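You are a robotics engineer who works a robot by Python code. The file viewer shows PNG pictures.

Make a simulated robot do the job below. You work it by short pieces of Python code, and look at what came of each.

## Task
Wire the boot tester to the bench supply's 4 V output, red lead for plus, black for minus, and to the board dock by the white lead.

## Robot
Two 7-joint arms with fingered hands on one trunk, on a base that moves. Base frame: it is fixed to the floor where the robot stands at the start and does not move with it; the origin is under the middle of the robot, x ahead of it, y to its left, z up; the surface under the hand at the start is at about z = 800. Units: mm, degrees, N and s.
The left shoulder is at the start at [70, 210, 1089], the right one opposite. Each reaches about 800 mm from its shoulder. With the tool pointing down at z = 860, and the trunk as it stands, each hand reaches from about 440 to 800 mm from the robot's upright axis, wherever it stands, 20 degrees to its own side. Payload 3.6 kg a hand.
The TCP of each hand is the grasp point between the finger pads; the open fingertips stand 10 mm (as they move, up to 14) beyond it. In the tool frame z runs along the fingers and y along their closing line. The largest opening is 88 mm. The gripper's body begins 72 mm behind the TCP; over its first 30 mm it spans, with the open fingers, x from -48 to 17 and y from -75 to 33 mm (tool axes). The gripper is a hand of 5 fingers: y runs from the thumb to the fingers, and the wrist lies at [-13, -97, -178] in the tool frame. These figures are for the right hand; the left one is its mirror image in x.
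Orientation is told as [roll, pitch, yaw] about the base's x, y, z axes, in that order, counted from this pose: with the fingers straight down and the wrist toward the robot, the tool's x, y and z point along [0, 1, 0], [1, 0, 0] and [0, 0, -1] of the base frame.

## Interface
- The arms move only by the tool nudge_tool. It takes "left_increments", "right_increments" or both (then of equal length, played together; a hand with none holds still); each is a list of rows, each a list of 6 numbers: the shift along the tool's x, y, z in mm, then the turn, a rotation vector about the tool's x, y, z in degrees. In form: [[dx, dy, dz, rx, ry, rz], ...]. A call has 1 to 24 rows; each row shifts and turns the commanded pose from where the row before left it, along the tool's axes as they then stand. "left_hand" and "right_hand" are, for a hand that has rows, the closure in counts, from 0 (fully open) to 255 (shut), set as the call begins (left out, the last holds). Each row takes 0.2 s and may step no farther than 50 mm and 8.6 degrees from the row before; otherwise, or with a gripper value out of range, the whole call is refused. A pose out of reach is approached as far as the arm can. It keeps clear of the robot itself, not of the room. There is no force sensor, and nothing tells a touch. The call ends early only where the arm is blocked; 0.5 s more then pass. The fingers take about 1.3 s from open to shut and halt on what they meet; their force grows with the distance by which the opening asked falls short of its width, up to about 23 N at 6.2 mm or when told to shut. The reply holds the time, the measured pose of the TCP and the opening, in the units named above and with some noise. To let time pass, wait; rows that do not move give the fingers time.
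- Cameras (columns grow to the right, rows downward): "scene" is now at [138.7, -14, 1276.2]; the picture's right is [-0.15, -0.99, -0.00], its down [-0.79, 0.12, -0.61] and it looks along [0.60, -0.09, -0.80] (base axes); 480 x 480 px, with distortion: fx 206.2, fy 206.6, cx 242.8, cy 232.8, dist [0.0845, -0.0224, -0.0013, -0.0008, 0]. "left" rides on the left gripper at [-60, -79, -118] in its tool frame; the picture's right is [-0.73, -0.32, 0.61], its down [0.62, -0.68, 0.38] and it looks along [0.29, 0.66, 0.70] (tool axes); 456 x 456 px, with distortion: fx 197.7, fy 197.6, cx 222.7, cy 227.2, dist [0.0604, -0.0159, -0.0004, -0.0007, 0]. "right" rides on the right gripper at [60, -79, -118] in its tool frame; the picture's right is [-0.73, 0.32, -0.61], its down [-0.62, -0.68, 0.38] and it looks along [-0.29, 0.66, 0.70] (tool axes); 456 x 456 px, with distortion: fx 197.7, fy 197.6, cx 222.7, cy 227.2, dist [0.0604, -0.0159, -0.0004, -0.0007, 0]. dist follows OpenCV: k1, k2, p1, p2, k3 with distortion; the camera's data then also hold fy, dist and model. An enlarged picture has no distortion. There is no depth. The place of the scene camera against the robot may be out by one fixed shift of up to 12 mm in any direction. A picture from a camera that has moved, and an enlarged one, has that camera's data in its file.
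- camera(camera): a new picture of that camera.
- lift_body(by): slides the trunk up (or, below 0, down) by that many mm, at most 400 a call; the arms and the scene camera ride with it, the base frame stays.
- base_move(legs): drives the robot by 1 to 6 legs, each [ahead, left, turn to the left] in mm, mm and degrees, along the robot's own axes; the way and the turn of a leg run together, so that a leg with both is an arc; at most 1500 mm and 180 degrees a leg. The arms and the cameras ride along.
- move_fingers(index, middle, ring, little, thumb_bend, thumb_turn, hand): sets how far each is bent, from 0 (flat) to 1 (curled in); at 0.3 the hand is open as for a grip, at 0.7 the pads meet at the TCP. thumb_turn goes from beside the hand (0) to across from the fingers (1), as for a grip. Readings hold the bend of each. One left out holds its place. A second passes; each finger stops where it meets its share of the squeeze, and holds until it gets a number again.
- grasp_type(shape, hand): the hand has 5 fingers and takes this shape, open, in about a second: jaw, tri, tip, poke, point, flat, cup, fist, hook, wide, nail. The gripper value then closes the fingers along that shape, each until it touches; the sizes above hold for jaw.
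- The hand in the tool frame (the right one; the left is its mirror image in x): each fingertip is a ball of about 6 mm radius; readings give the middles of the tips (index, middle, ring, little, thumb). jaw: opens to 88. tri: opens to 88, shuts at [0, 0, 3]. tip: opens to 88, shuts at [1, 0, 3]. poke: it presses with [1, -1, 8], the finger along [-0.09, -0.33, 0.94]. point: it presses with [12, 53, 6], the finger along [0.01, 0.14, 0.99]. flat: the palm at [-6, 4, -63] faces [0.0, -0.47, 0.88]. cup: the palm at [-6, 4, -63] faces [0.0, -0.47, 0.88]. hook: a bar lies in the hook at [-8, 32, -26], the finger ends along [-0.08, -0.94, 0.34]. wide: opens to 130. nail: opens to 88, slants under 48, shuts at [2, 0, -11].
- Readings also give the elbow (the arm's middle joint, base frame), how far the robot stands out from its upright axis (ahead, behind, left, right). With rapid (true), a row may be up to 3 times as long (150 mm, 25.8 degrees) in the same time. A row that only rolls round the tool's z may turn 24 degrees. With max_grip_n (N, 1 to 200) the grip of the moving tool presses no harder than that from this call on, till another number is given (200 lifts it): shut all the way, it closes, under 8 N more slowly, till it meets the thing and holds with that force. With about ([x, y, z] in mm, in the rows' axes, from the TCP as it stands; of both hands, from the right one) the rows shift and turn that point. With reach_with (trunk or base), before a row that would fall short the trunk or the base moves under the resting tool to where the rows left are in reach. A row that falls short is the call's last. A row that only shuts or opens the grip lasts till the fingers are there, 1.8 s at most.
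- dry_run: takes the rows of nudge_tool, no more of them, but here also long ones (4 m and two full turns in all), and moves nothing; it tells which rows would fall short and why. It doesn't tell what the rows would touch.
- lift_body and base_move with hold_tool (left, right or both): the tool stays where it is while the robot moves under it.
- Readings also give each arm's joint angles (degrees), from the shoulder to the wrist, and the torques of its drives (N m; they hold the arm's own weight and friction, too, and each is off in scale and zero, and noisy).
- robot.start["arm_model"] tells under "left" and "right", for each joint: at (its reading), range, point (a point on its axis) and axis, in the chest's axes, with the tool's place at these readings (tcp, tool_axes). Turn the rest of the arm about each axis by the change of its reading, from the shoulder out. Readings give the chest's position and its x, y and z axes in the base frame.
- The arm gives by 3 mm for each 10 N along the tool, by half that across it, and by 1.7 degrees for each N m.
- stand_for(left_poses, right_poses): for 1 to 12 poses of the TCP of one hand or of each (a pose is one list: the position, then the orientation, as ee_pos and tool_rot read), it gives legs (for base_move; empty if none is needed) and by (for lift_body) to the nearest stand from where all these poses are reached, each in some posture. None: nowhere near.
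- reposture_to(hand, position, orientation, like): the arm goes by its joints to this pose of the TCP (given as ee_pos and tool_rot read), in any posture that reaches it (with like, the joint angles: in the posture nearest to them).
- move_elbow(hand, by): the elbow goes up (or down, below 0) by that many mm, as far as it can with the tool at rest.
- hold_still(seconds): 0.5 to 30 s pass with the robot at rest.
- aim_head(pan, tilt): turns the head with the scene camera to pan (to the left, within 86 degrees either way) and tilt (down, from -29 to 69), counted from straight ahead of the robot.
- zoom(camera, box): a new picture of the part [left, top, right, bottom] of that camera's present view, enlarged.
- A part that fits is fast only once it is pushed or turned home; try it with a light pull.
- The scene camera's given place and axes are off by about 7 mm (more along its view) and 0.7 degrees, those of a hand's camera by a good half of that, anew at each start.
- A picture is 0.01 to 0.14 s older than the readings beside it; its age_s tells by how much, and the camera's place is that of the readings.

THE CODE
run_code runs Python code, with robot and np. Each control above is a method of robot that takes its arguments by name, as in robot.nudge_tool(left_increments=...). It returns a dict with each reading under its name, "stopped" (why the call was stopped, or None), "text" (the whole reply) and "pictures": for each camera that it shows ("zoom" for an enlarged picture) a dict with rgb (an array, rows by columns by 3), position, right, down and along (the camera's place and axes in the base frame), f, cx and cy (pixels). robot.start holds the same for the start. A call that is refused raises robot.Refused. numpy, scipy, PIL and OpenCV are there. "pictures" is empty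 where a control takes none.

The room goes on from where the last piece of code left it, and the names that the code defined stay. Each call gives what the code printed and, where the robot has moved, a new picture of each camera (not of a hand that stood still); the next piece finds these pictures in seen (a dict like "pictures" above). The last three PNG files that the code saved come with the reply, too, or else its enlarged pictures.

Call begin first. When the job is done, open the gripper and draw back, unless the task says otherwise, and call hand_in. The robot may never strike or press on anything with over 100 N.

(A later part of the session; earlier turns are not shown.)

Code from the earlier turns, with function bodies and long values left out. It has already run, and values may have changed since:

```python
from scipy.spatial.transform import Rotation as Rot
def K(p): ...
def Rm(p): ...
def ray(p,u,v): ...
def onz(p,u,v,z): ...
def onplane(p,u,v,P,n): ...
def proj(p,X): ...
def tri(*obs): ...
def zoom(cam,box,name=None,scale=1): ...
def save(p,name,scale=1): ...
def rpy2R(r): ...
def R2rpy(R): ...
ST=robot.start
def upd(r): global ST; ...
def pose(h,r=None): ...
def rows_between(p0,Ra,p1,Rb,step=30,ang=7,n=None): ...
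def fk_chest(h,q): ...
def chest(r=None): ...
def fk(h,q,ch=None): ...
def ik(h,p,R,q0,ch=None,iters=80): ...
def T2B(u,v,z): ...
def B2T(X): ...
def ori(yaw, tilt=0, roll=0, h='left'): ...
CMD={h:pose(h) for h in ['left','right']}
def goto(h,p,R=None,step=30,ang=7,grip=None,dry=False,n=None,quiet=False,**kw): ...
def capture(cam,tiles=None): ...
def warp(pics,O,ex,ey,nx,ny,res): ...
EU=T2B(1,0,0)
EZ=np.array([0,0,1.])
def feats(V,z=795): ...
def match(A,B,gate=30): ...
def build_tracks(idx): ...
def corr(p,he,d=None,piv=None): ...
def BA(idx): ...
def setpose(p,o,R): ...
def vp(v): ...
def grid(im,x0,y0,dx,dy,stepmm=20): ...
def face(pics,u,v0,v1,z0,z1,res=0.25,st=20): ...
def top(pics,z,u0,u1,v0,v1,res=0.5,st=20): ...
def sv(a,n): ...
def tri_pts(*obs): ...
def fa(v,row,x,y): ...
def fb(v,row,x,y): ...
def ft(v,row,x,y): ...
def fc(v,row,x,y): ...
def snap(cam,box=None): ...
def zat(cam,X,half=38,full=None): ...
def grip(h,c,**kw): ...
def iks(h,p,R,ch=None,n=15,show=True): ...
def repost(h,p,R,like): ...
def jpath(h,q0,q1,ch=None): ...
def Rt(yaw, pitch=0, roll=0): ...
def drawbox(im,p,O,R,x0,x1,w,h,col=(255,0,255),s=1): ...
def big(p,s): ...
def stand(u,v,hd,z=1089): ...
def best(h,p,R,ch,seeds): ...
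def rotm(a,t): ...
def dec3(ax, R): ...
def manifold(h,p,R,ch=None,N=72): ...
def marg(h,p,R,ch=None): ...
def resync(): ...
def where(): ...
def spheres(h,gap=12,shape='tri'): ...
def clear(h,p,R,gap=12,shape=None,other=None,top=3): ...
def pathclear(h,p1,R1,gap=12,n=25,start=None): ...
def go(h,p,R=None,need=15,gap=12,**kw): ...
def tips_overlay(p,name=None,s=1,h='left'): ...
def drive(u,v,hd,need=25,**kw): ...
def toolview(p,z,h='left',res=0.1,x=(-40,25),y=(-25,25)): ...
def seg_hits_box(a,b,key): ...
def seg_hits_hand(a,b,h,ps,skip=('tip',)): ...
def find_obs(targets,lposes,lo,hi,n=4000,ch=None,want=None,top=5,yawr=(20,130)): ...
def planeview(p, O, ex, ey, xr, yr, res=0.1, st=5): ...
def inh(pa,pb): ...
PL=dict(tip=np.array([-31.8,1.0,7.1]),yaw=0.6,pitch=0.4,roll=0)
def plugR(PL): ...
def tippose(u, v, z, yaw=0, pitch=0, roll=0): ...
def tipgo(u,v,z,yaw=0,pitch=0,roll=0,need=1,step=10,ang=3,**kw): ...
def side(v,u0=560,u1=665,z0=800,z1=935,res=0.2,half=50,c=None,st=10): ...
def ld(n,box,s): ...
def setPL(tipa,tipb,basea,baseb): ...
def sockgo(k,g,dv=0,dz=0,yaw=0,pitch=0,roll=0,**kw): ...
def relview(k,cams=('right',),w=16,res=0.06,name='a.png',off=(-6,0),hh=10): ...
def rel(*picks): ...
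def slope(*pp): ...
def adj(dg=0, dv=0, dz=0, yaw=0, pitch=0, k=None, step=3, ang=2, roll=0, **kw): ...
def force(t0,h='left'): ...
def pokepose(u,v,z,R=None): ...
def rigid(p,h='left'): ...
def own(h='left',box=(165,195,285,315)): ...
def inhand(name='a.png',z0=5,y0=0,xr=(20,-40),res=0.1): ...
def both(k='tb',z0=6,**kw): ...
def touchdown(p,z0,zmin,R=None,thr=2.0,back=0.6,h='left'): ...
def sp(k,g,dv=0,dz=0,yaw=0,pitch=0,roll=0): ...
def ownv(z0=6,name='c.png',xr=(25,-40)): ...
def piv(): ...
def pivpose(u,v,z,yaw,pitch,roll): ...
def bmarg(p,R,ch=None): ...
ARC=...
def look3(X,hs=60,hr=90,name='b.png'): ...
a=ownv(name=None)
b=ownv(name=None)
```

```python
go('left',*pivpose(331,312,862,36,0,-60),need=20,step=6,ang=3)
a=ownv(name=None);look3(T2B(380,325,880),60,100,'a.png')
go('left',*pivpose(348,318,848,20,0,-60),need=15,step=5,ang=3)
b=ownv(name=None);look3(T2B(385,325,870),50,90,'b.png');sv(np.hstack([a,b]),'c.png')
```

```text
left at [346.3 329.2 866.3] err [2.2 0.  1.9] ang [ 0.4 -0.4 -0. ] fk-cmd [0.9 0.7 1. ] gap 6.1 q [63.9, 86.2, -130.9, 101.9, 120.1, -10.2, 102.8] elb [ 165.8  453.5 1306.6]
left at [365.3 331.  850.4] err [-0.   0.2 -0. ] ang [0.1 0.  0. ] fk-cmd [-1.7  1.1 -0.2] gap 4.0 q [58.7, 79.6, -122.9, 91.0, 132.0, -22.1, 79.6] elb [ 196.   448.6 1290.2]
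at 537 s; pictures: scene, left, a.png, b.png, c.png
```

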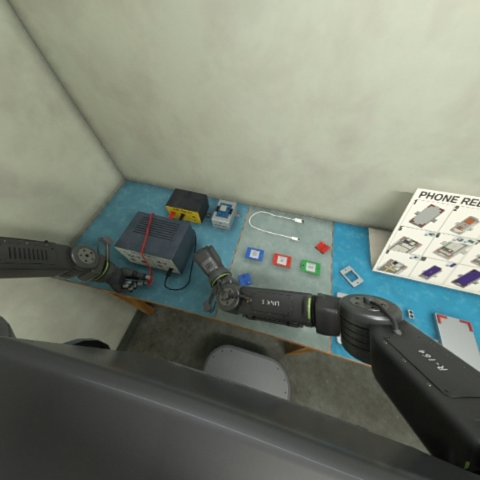

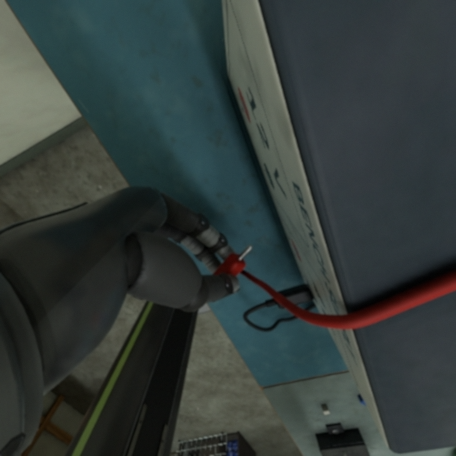

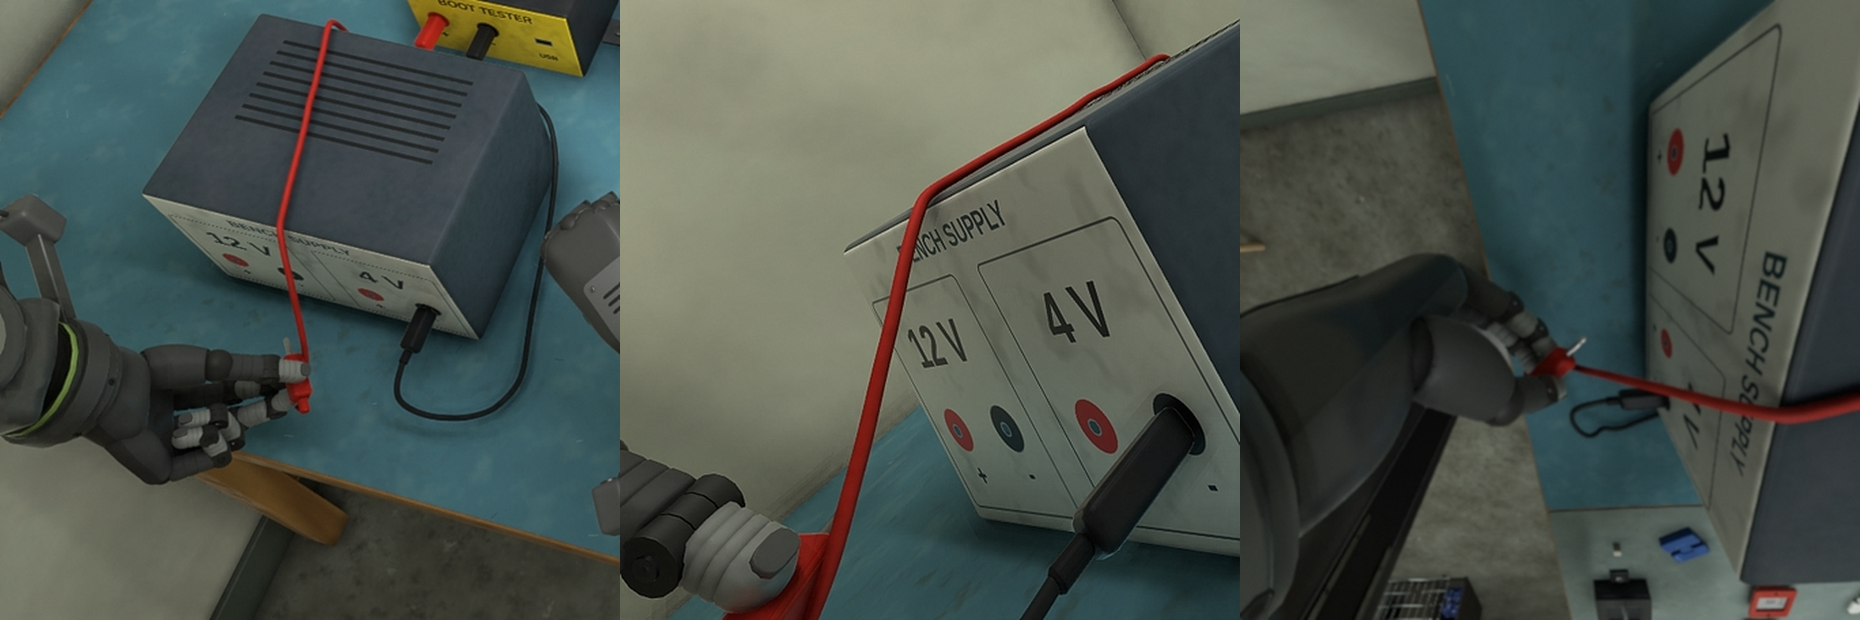

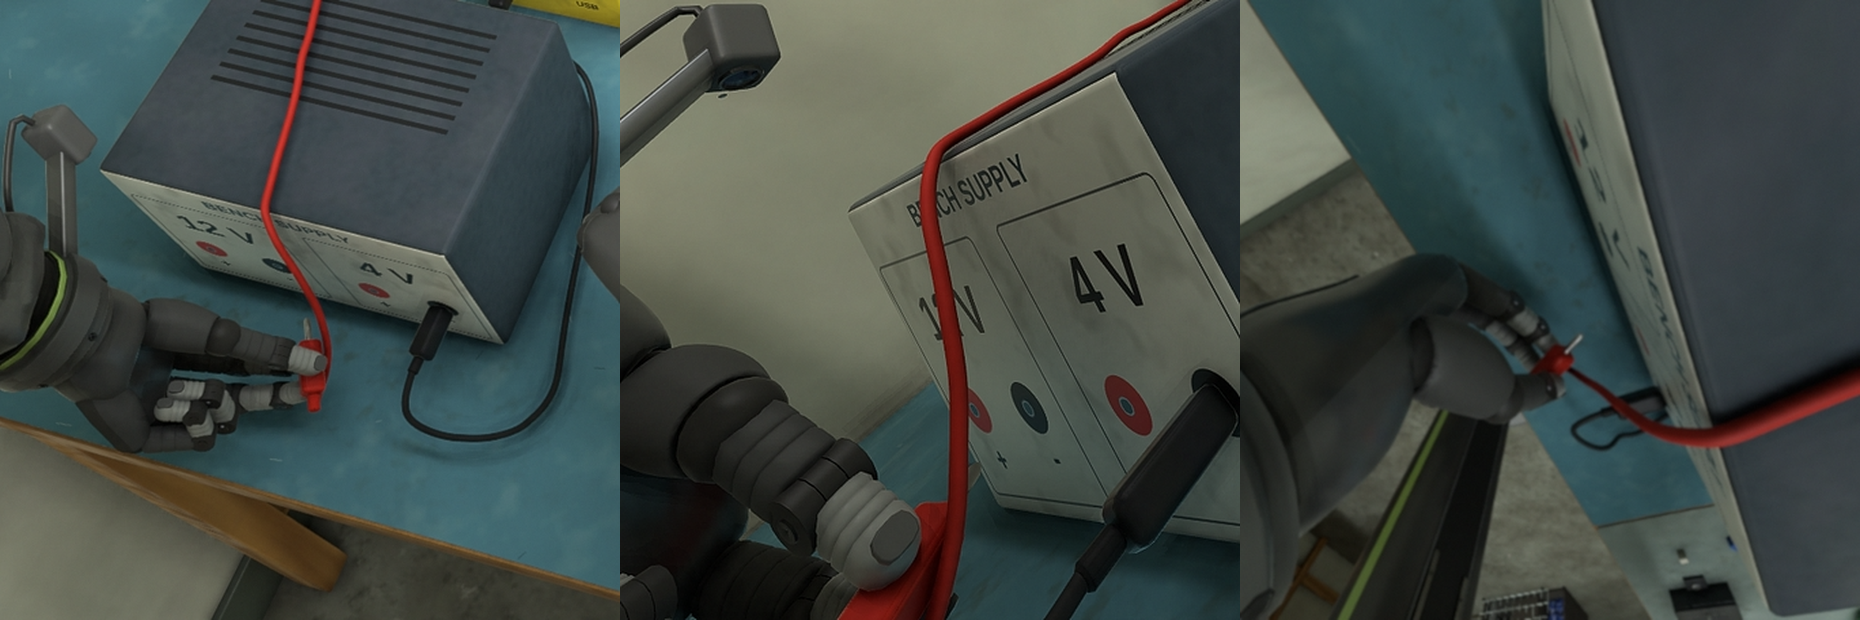

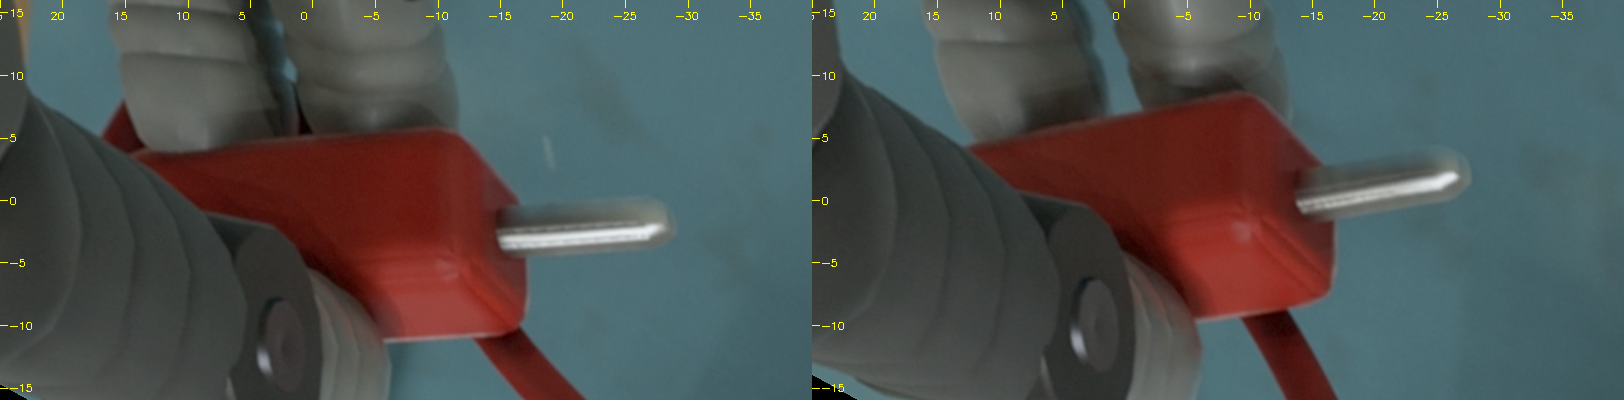

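```python
tp,R=pose('left');print(ST['left_fingertips'],ST['left_bend'])
X=tp+R@np.array([-5,0,6])
a=zat('right',X,40);b=zat('scene',X,40);c=rigid(zat('left',X,40))
def pv(p,X,w=35,res=0.1):
    d=X-p['position'];d/=np.linalg.norm(d);e1=np.cross(d,EZ);e1/=np.linalg.norm(e1);e2=np.cross(e1,d)
    return planeview(p,X,e1,e2,(-w,w),(w,-w),res,10)
sv(np.hstack([pv(a,X),pv(b,X)]),'a.png');save(c,'b.png',1.5)
print([np.round(R.T@(p['position']-tp)) for p in (a,b,c)])
```

```text
[[-7.0, 9.1, 3.8], [7.9, 8.6, 4.5], [20.6, -3.8, -53.6], [30.4, -5.6, -57.5], [0.2, -12.3, 3.0]] [0.66, 0.67, 1.0, 1.0, 0.68, 1.0]
[array([ 113., -168.,  144.]), array([ 294., -718.,  -70.]), array([ -63.,  -76., -113.])]
at 537 s; pictures: a.png, b.png
```

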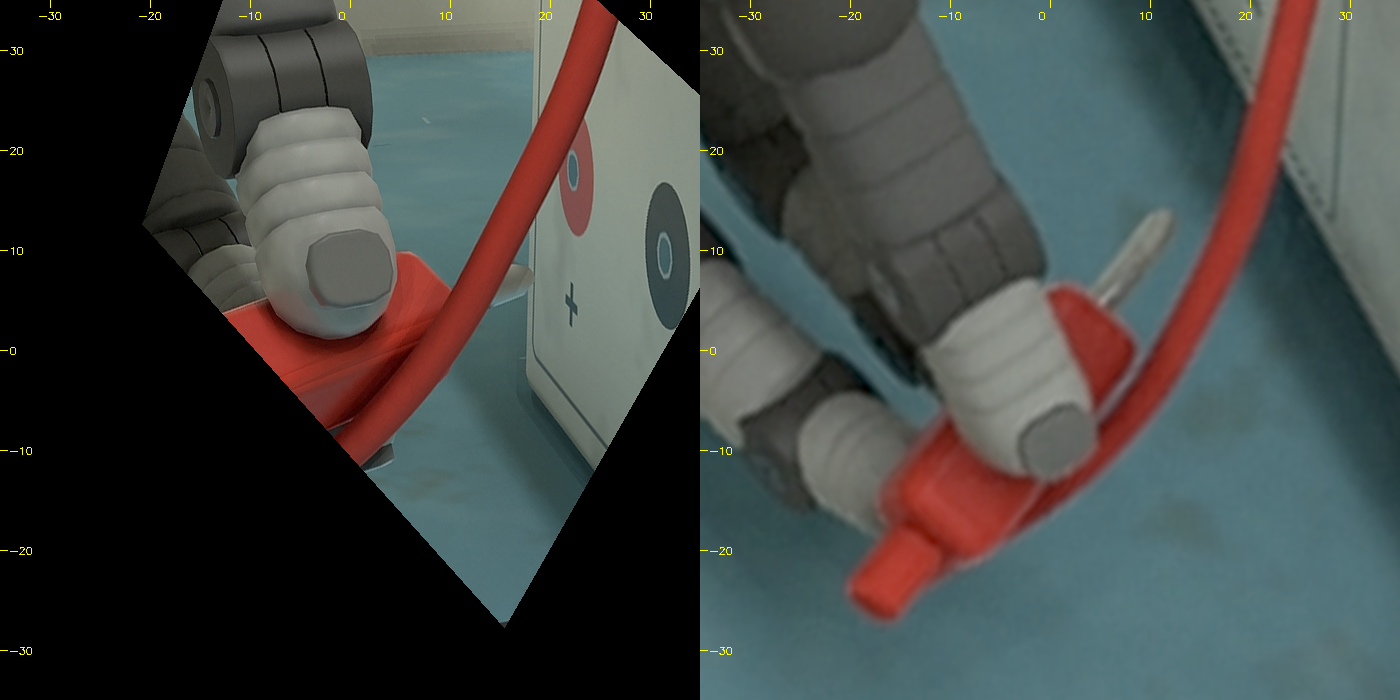

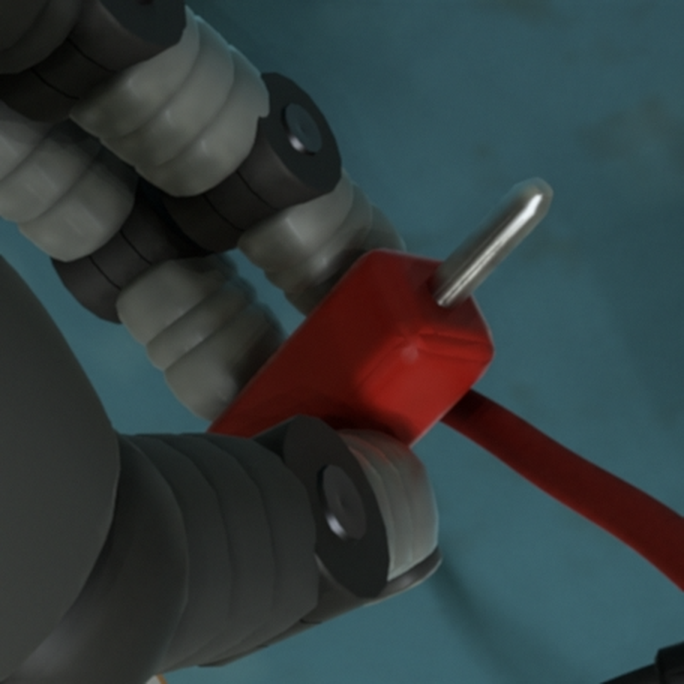

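```python
def ray_pv(p,X,px,w=35,res=0.1):
    d=X-p['position'];d/=np.linalg.norm(d);e1=np.cross(d,EZ);e1/=np.linalg.norm(e1);e2=np.cross(e1,d)
    Y=X+e1*(-w+px[0]*res)+e2*(w-px[1]*res);r=Y-p['position'];return r/np.linalg.norm(r)
def ray_px(p,px,s=1):
    r=p['along']+p['right']*((px[0]/s-p['cx'])/p['f'])+p['down']*((px[1]/s-p['cy'])/p['f']);return r/np.linalg.norm(r)
def tri2(o1,d1,o2,d2):
    t=np.linalg.lstsq(np.c_[d1,-d2],o2-o1,rcond=None)[0];A=o1+d1*t[0];B=o2+d2*t[1];return (A+B)/2,np.linalg.norm(A-B)
n1=np.cross(ray_px(c,(546,186),1.5),ray_px(c,(446,293),1.5))
n2=np.cross(ray_pv(b,X,(1170-700,213)),ray_pv(b,X,(872-700,598)))
d=R.T@np.cross(n1,n2);d/=np.linalg.norm(d);d*=-np.sign(d[0]);print(d,'yaw',np.degrees(np.arctan2(d[1],-d[0])),'pitch',np.degrees(np.arcsin(d[2])))
T,e=tri2(c['position'],ray_px(c,(546,186),1.5),a['position'],ray_pv(a,X,(533,275)));print(R.T@(T-tp),e)
print('world dir',B2T(R@d))
# scale from pin length
for L in (14,):
    r1=ray_px(c,(546,186),1.5);r2=ray_px(c,(446,293),1.5);D=R@d
    t=np.linalg.lstsq(np.c_[r1,-r2],D*L,rcond=None)[0];print(R.T@(c['position']+r1*t[0]-tp))
```

```text
[-1.   0.  -0.2] yaw 0.7478057614424107 pitch -13.151832926955533
[-29.2  -1.4   0.6] 0.29038003502846715
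world dir [0.9 0.5 0.1]
[-28.    0.9   3.9]
at 537 s; pictures: none, as the robot has not moved
```

```python
PL.update(tip=np.array([-30.5,-1.5,6.]),yaw=0,pitch=0,roll=0)
print(piv())
SEQ=[(355,320,860,30,0,-65),(358,322,865,55,0,-80),(362,325,868,88,0,-90),(395,325,868,88,0,-90),(416,325,868,88,0,-90)]
for a in SEQ:
    p,R=pivpose(*a);m=manifold('left',p,R);print(a,B2T(p),int(m[1][0]),np.round(m[0][0]).tolist(),m[2][0],clear('left',p,R,10,other=CMD['right'])[:3])
prev=CMD['left'];rows=[]
for a in SEQ:
    p,R=pivpose(*a);rows+=rows_between(prev[0],prev[1],p,R,n=4);prev=(p,R)
print(robot.dry_run(left_increments=rows)['text'][:400])
```

```text
[347.8 318.6 849.4]
(355, 320, 860, 30, 0, -65) [369.7 335.5 861.2] 50 [-9.0, 82.0, -49.0, 93.0, -53.0, 22.0, -94.0] [ 144.7  454.9 1272. ] [(36.9, 'table', 'f'), (38.6, 'supply', 'tip'), (164.6, 'other th', 'th')]
(358, 322, 865, 55, 0, -80) [364.7 342.3 864.6] 42 [27.0, 82.0, -104.0, 94.0, -116.0, -26.0, -6.0] [ 162.5  454.3 1274.3] [(30.3, 'table', 'f'), (44.3, 'supply', 'tip'), (174.6, 'other th', 'tip')]
(362, 325, 868, 88, 0, -90) [356.7 345.7 866.5] 38 [-23.0, 73.0, -54.0, 102.0, -72.0, -43.0, -39.0] [ 106.9  440.2 1228.5] [(26.5, 'table', 'f'), (54.7, 'supply', 'tip'), (182.8, 'other th', 'tip')]
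(395, 325, 868, 88, 0, -90) [389.7 345.7 866.5] 43 [-23.0, 70.0, -48.0, 100.0, -69.0, -36.0, -43.0] [ 106.3  436.1 1218.7] [(21.7, 'supply', 'tip'), (26.5, 'table', 'f'), (163.5, 'other th', 'lit')]
(416, 325, 868, 88, 0, -90) [410.7 345.7 866.5] 44 [-17.0, 70.0, -51.0, 99.0, -66.0, -35.0, -45.0] [ 117.   435.1 1214.5] [(0.7, 'supply', 'tip'), (26.5, 'table', 'f'), (152.2, 'other th', 'lit')]
every row is in reach
left fingertips at the last pose, as now bent (base frame): [[523.0, 151.0, 858.0], [517.0, 138.0, 858.0], [459.0, 152.0, 870.0], [451.0, 145.0, 871.0], [519.0, 145.0, 879.0]]
at 537 s; pictures: scene
```

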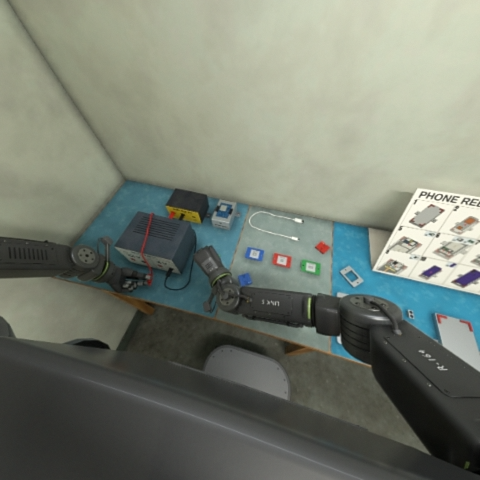

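```python
ims=[]
for a in SEQ[:3]:
    go('left',*pivpose(*a),need=15,step=6,ang=4);ims.append(ownv(name=None))
sv(np.vstack(ims),'c.png');look3(T2B(385,335,875),50,90,'b.png')
```

```text
left at [370.6 334.8 863.1] err [ 0.9 -0.7  1.9] ang [ 0.1  0.2 -0.3] fk-cmd [-2.2  0.2  1.2] gap 5.9 q [49.7, 83.0, -115.1, 93.5, 151.2, -16.6, 67.8] elb [ 178.6  453.7 1291.5]
left at [365.7 342.3 865.3] err [ 1.  -0.   0.7] ang [ 0.2  0.  -0.2] fk-cmd [-2.   0.6  1.2] gap 5.0 q [-46.4, 67.5, -10.5, 93.7, 165.0, -15.6, 54.8] elb [  64.2  435.  1238.2]
left at [357.4 344.5 867. ] err [ 0.7 -1.2  0.5] ang [ 0.2  0.  -0.2] fk-cmd [ 0.  -1.2  2.1] gap 5.0 q [-50.0, 34.2, 6.5, 101.1, 158.8, -0.5, 54.6] elb [ -39.5  326.  1159.1]
at 544 s; pictures: scene, left, c.png, b.png
```

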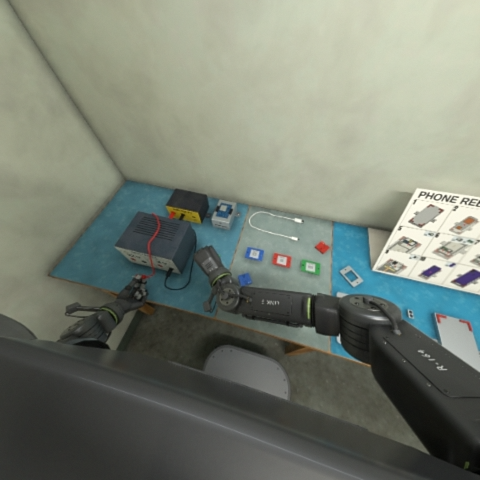

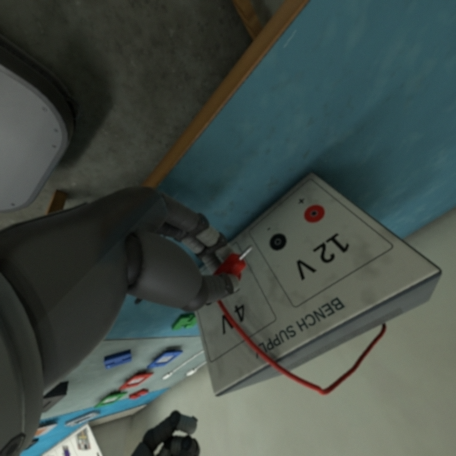

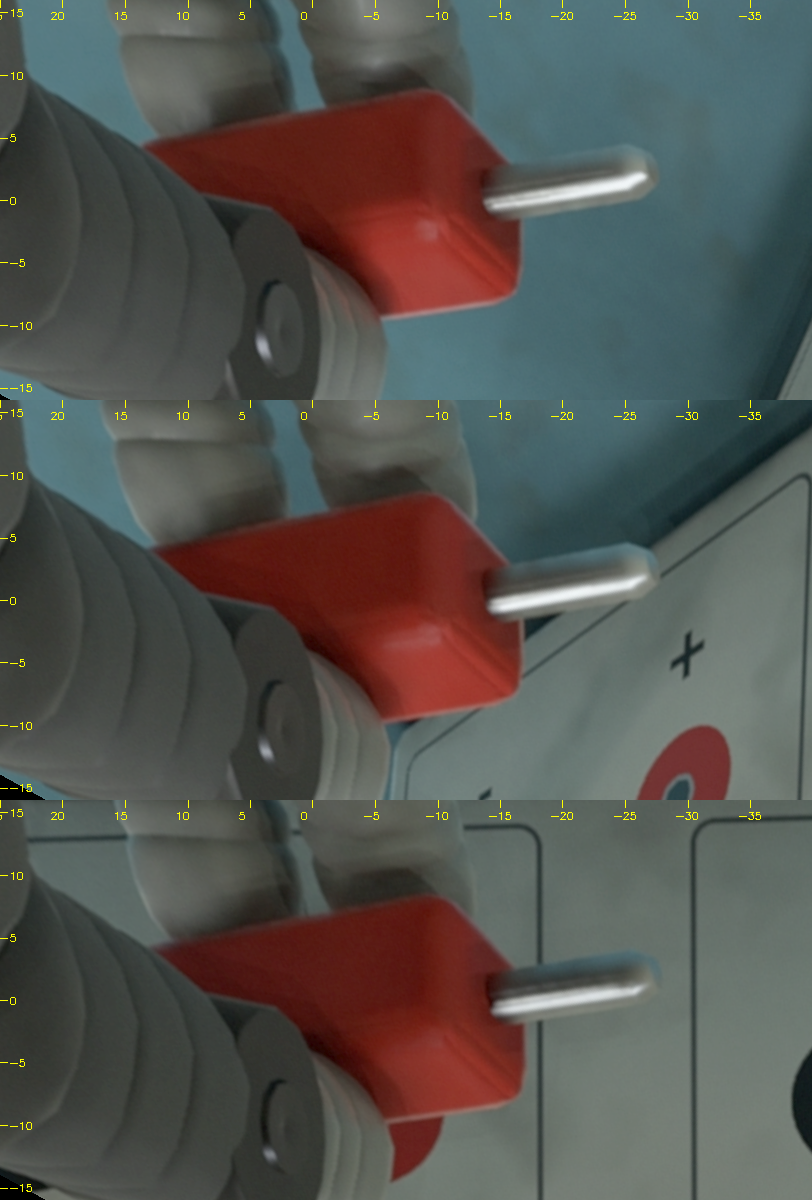

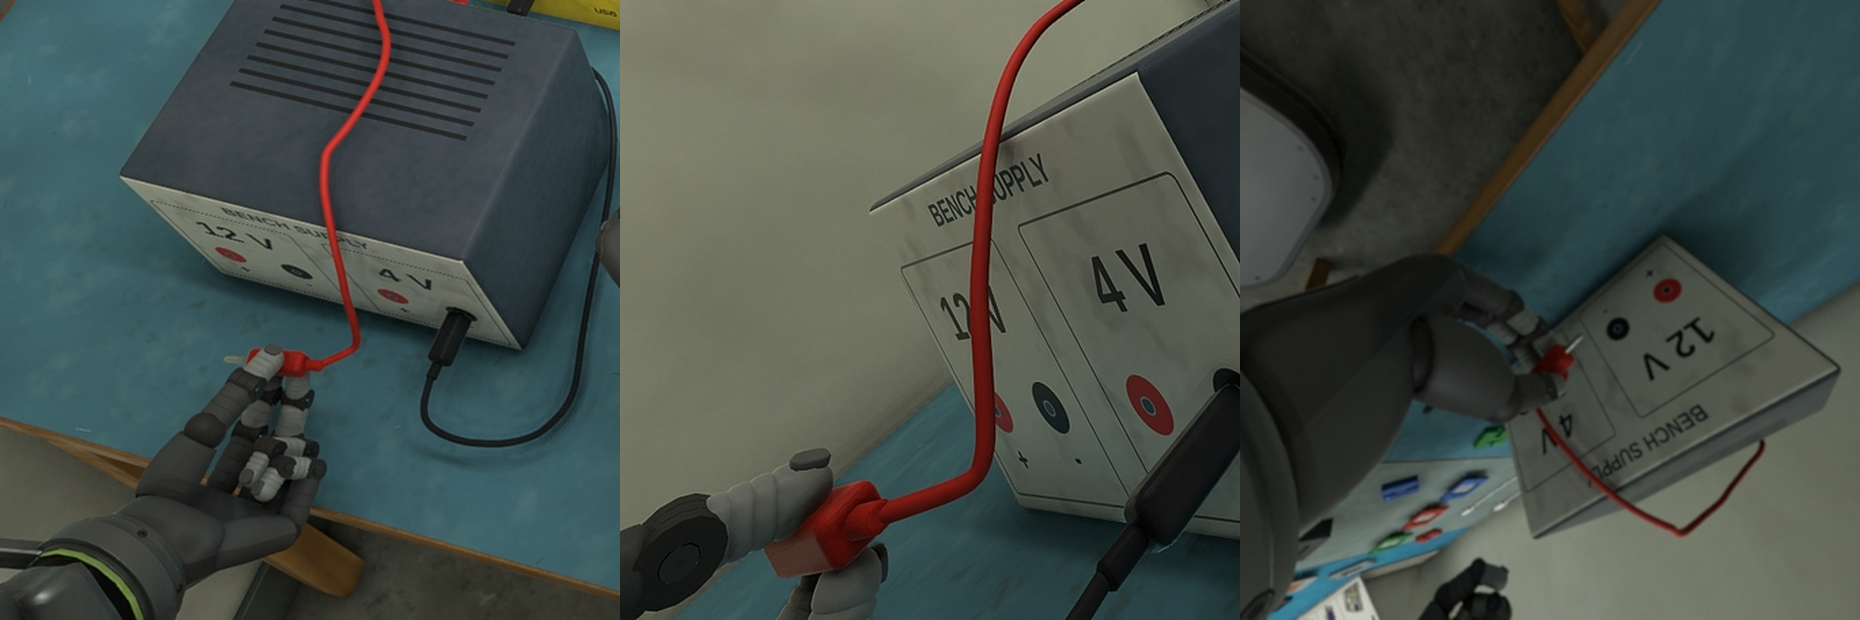

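```python
go('left',*pivpose(385,326,868,88,0,-90),need=10,step=5,ang=4,quiet=True)
t0=np.array(ST['left_joint torques'])
go('left',*pivpose(400,326,868,88,0,-90),need=10,step=4,ang=4);print(force(t0))
ownv();look3(T2B(405,335,875),45,60,'b.png')
```

```text
left at [394.  346.3 867. ] err [-0.8 -0.4  0.5] ang [ 0.2  0.  -0.4] fk-cmd [-0.9 -1.1  1.7] gap 5.0 q [-43.9, 38.5, 2.1, 99.5, 160.2, 3.5, 56.8] elb [  -8.7  342.6 1148.3]
[ 2.2  0.3 -1.7]
at 547 s; pictures: scene, left, c.png, b.png
```

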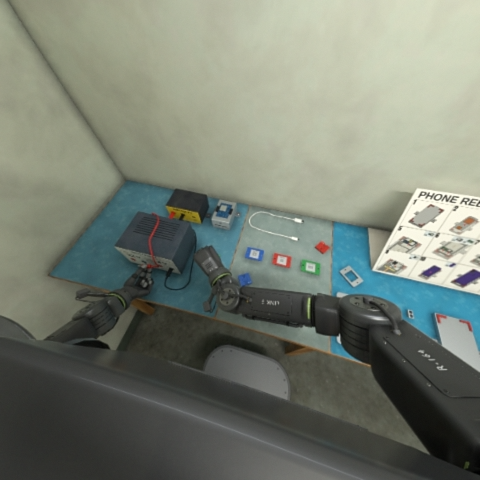

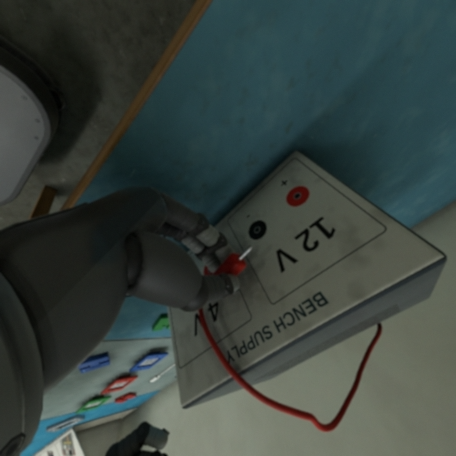

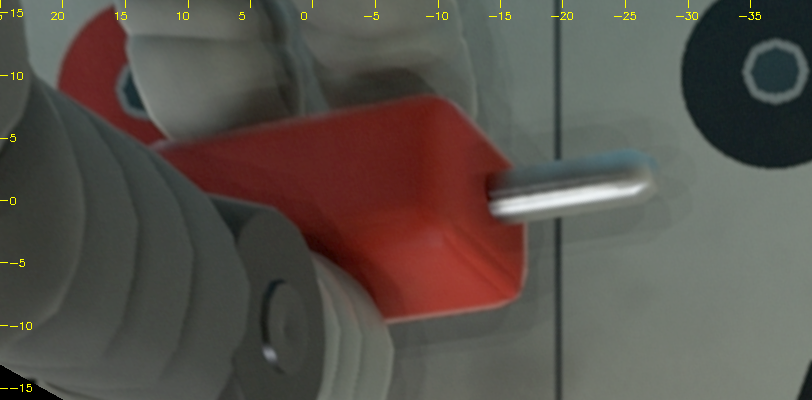

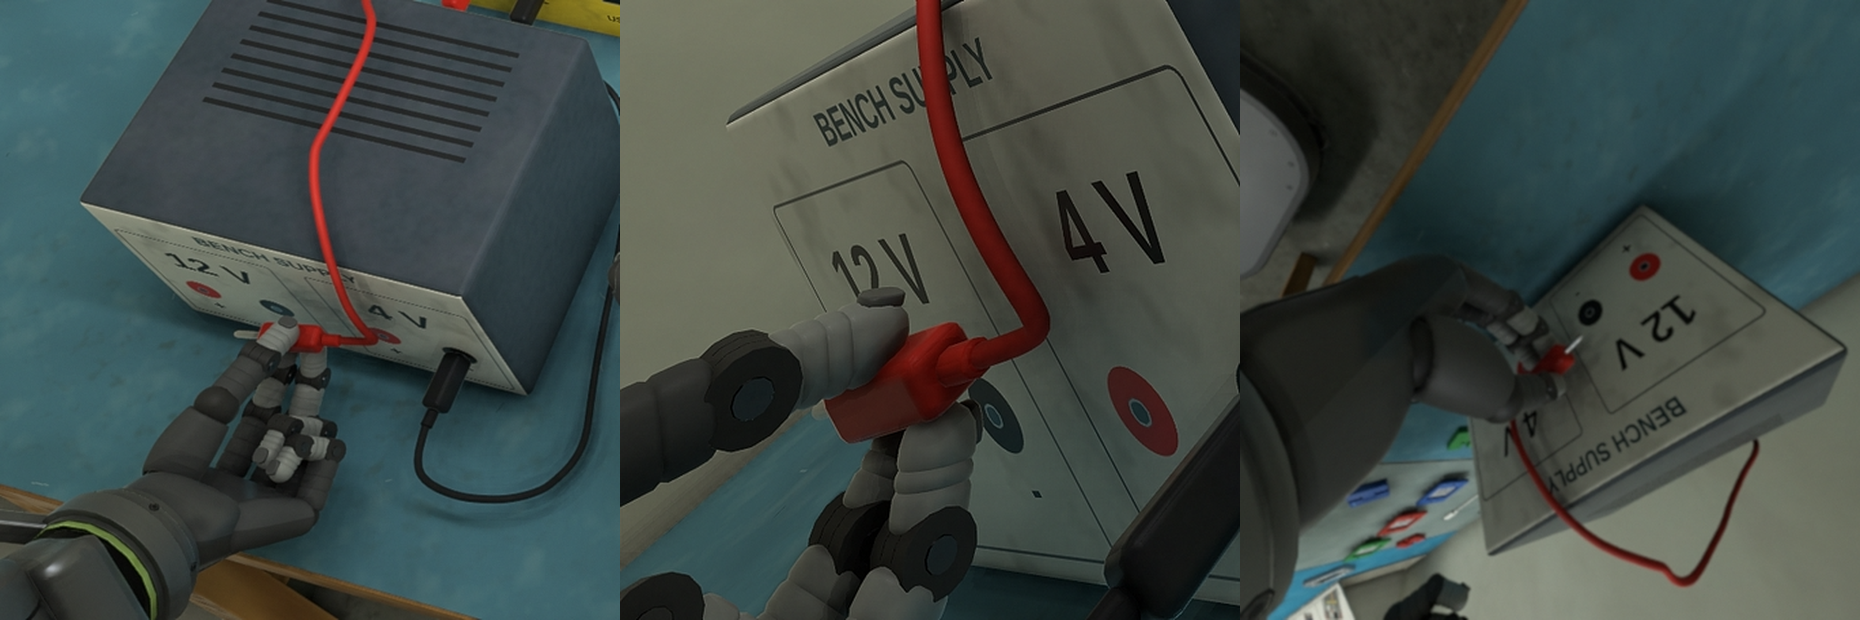

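```python
go('left',*pivpose(406,326,868,88,0,-90),need=5,step=3,quiet=True);t0=np.array(ST['left_joint torques']);ims=[]
u_=406
while u_<420:
    u_+=1.5;goto('left',*pivpose(u_,326,868,88,0,-90),quiet=True);F=force(t0);print(u_,F,B2T(pose('left')[0]),ST['left_finger_gap'])
    if F[0]>3.5:break
ownv();look3(T2B(415,335,868),40,40,'b.png')
```

```text
407.5 [ 0.2  0.1 -0.2] [401.9 345.2 866.9] 5.0
409.0 [-0.6 -0.2  0.6] [404.5 346.2 866.5] 5.0
410.5 [-0.4 -0.1  0.6] [406.1 345.  865.9] 5.0
412.0 [-2.9  0.3  3.4] [406.9 347.  865.5] 5.0
413.5 [ 2.  -0.4  0.4] [407.8 347.2 866.2] 5.0
415.0 [ 1.3 -0.5  2.3] [410.2 347.  867.1] 5.9
416.5 [ 4.7 -1.5  0.4] [410.4 346.7 867.3] 5.5
at 552 s; pictures: scene, left, c.png, b.png
```

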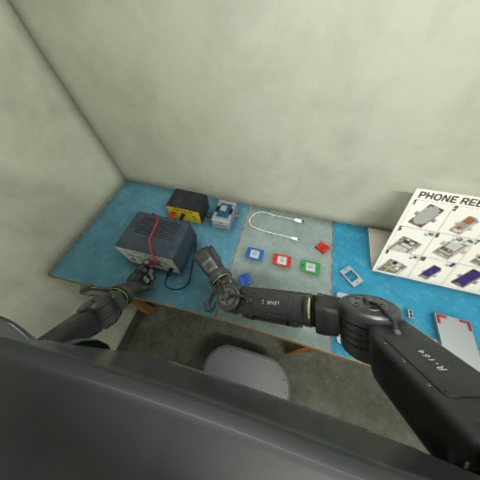

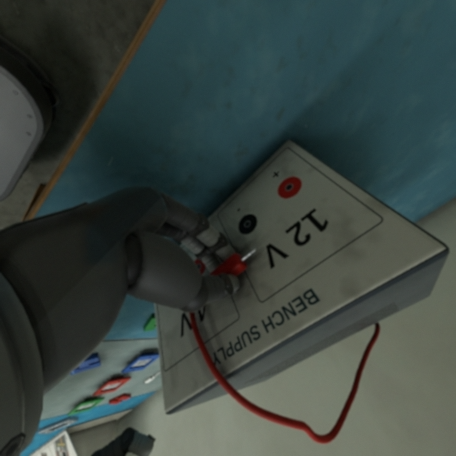

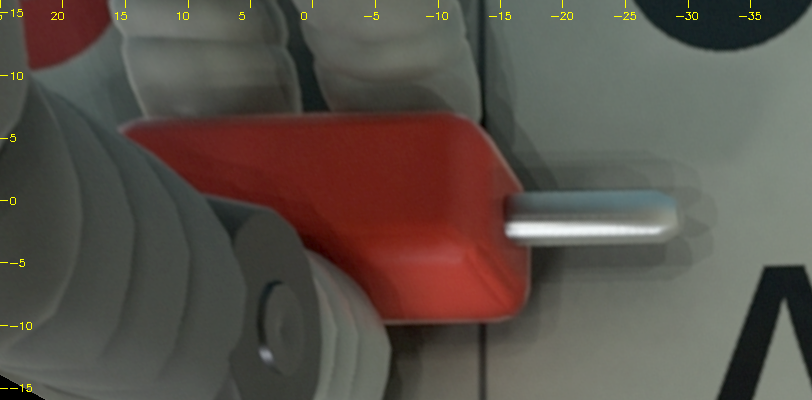

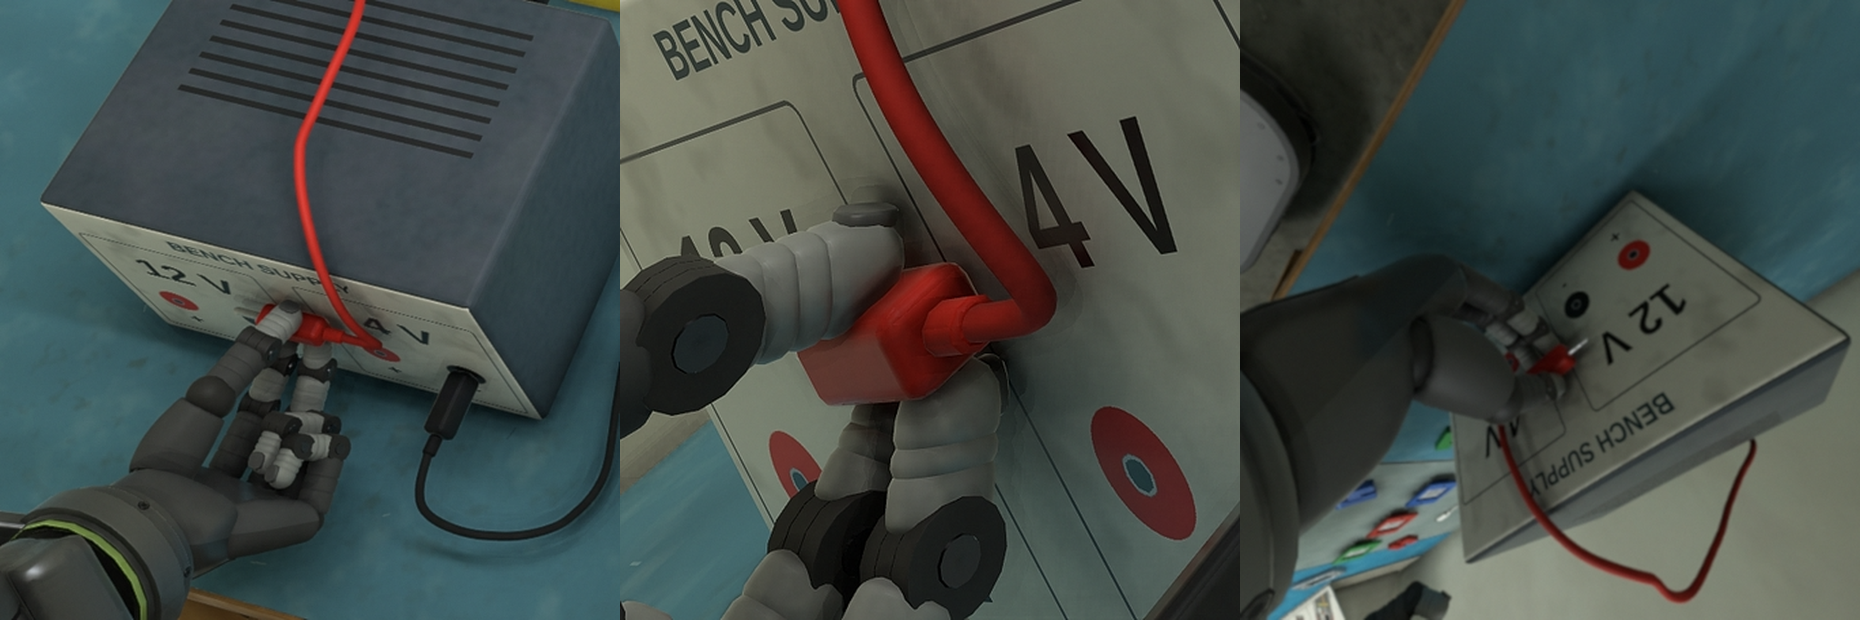

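```python
p,R=CMD['left'];R2=Rot.from_euler('z',5,degrees=True).as_matrix()@R
goto('left',p+EU*0.5,R2,step=2,ang=2,quiet=True);print(force(t0),ST['left_finger_gap'])
a1=ownv(name=None)
goto('left',p-EU*22,R,step=4,ang=2)
a2=ownv(name=None);sv(np.vstack([a1,a2]),'c.png')
tp,R=pose('left');print(ST['left_fingertips'],ST['left_bend'])
X=tp+R@np.array([-5,0,6])
a=zat('right',X,40);b=zat('scene',X,40);c=rigid(zat('left',X,40))
sv(np.hstack([pv(a,X),pv(b,X)]),'a.png');save(c,'b.png',1.5)
print([np.round(R.T@(p['position']-tp)) for p in (a,b,c)])
```

```text
[ 4.3 -0.2  0.9] 6.4
left at [390.1 347.2 866.5] err [0.8 0.5 0. ] ang [-0.2  0.1  0.2] fk-cmd [-1.3  0.9  0.4] gap 4.5 q [-44.9, 39.0, 2.0, 99.8, 147.2, 3.5, 70.8] elb [ -10.2  345.8 1154.1]
[[-7.4, 9.2, 3.5], [6.7, 8.8, 3.5], [20.9, -5.1, -49.3], [30.6, -6.8, -54.9], [-0.2, -12.3, 2.9]] [0.67, 0.67, 0.97, 0.98, 0.68, 1.0]
[array([251., -61., -55.]), array([ 396., -648., -177.]), array([ -63.,  -76., -113.])]
at 555 s; pictures: scene, left, c.png, a.png, b.png
```

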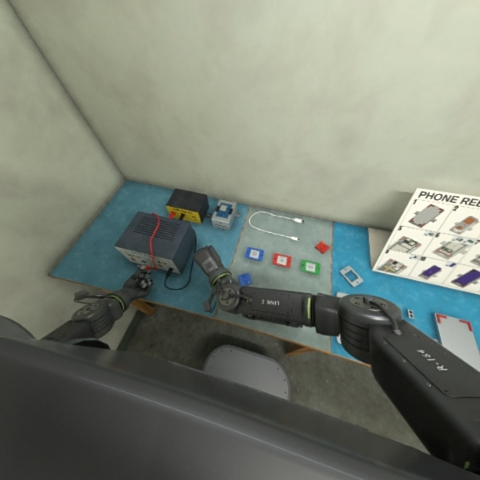

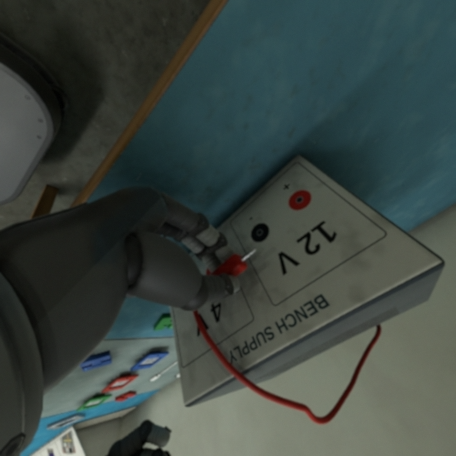

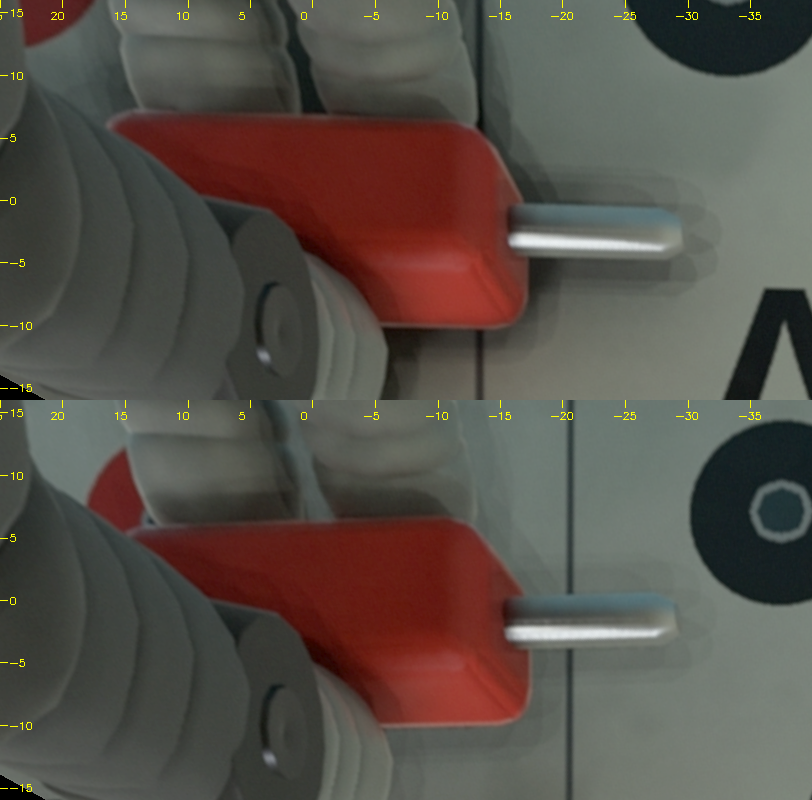

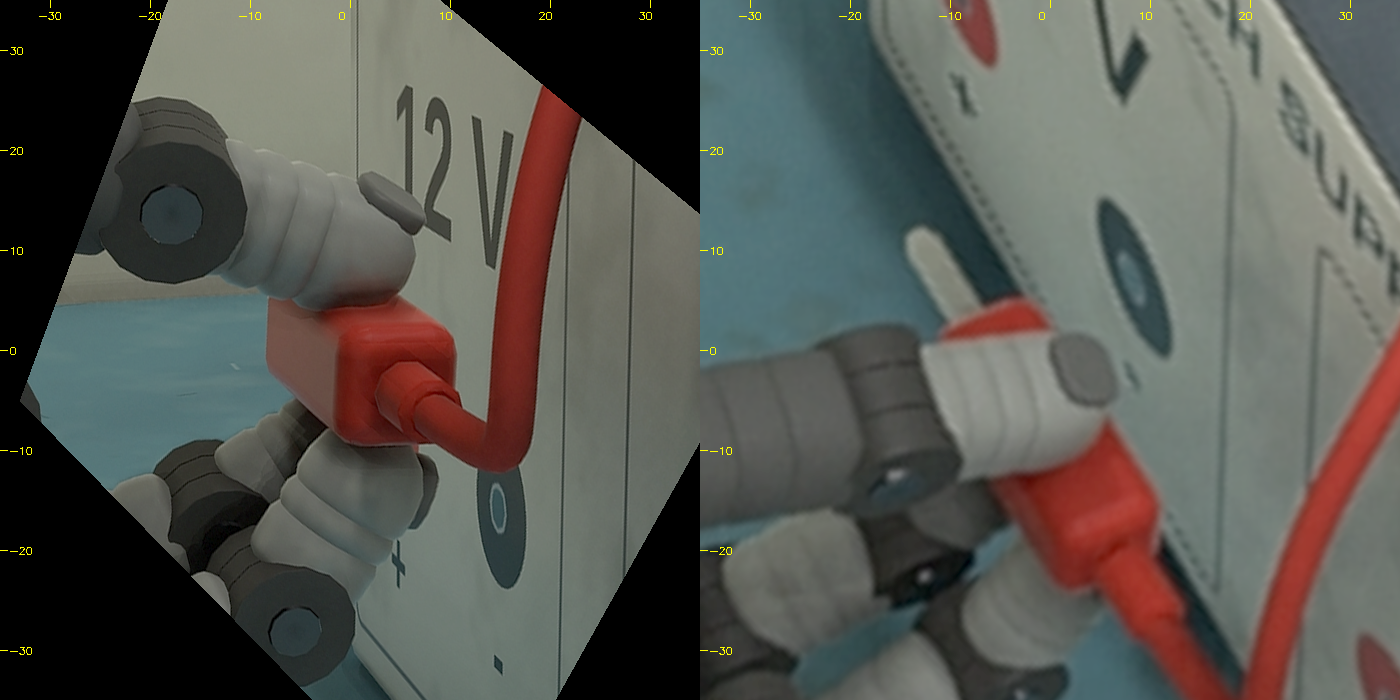

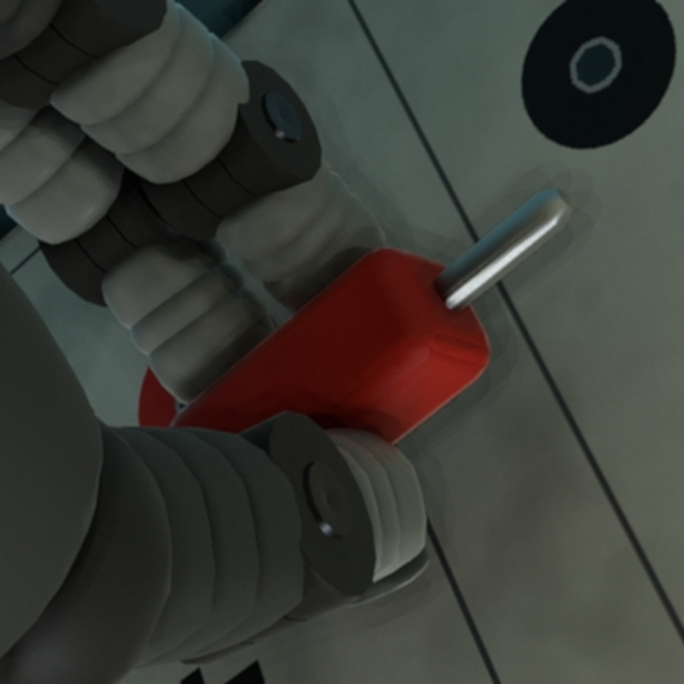

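```python
p,R=pivpose(416,326,868,88,0,-90);R2=Rot.from_euler('z',4,degrees=True).as_matrix()@R
goto('left',p-EU*5,R2,step=4,ang=2,quiet=True);t0=np.array(ST['left_joint torques'])
goto('left',p,R2,step=1.5,ang=2);print(force(t0))
grip('left',250);print(force(t0))
a1=ownv(name=None)
goto('left',p-EU*22,R,step=4,ang=2);print(ST['left_fingertips'],ST['left_bend'])
a2=ownv(name=None);sv(np.vstack([a1,a2]),'c.png')
tp,R=pose('left')
X=tp+R@np.array([-5,0,6])
a=zat('right',X,40);b=zat('scene',X,40);c=rigid(zat('left',X,40))
sv(np.hstack([pv(a,X),pv(b,X)]),'a.png')
```

```text
left at [411.1 346.6 866.4] err [ 0.3 -0.1 -0.1] ang [ 0.2  0.1 -0.2] fk-cmd [-2.8 -0.7  0.9] gap 5.9 q [-40.7, 41.0, -2.6, 99.9, 142.3, 10.4, 79.2] elb [   6.1  352.8 1149.1]
[ 6.9  0.1 -3.7]
250 gap 5.7 [[-6.0, 8.1, 2.7], [8.0, 7.9, 3.1], [21.2, -4.0, -52.9], [31.2, -5.5, -58.7], [0.2, -11.5, 3.2]] [0.68, 0.69, 1.0, 1.0, 0.66, 1.0]
[ 4.9  0.1 -3. ]
left at [389.5 345.7 867.4] err [ 0.8 -0.9  0.9] ang [-0.1 -0.1  0.2] fk-cmd [ 0.  -1.2  2.2] gap 4.8 q [-44.9, 38.9, 1.8, 99.8, 139.3, 3.6, 78.5] elb [ -10.9  343.  1155.1]
[[-7.8, 8.5, 3.8], [6.5, 7.1, 2.8], [20.4, -3.5, -54.9], [31.2, -5.5, -58.7], [0.7, -11.2, 3.1]] [0.68, 0.68, 1.0, 1.0, 0.67, 1.0]
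at 560 s; pictures: scene, left, c.png, a.png
```

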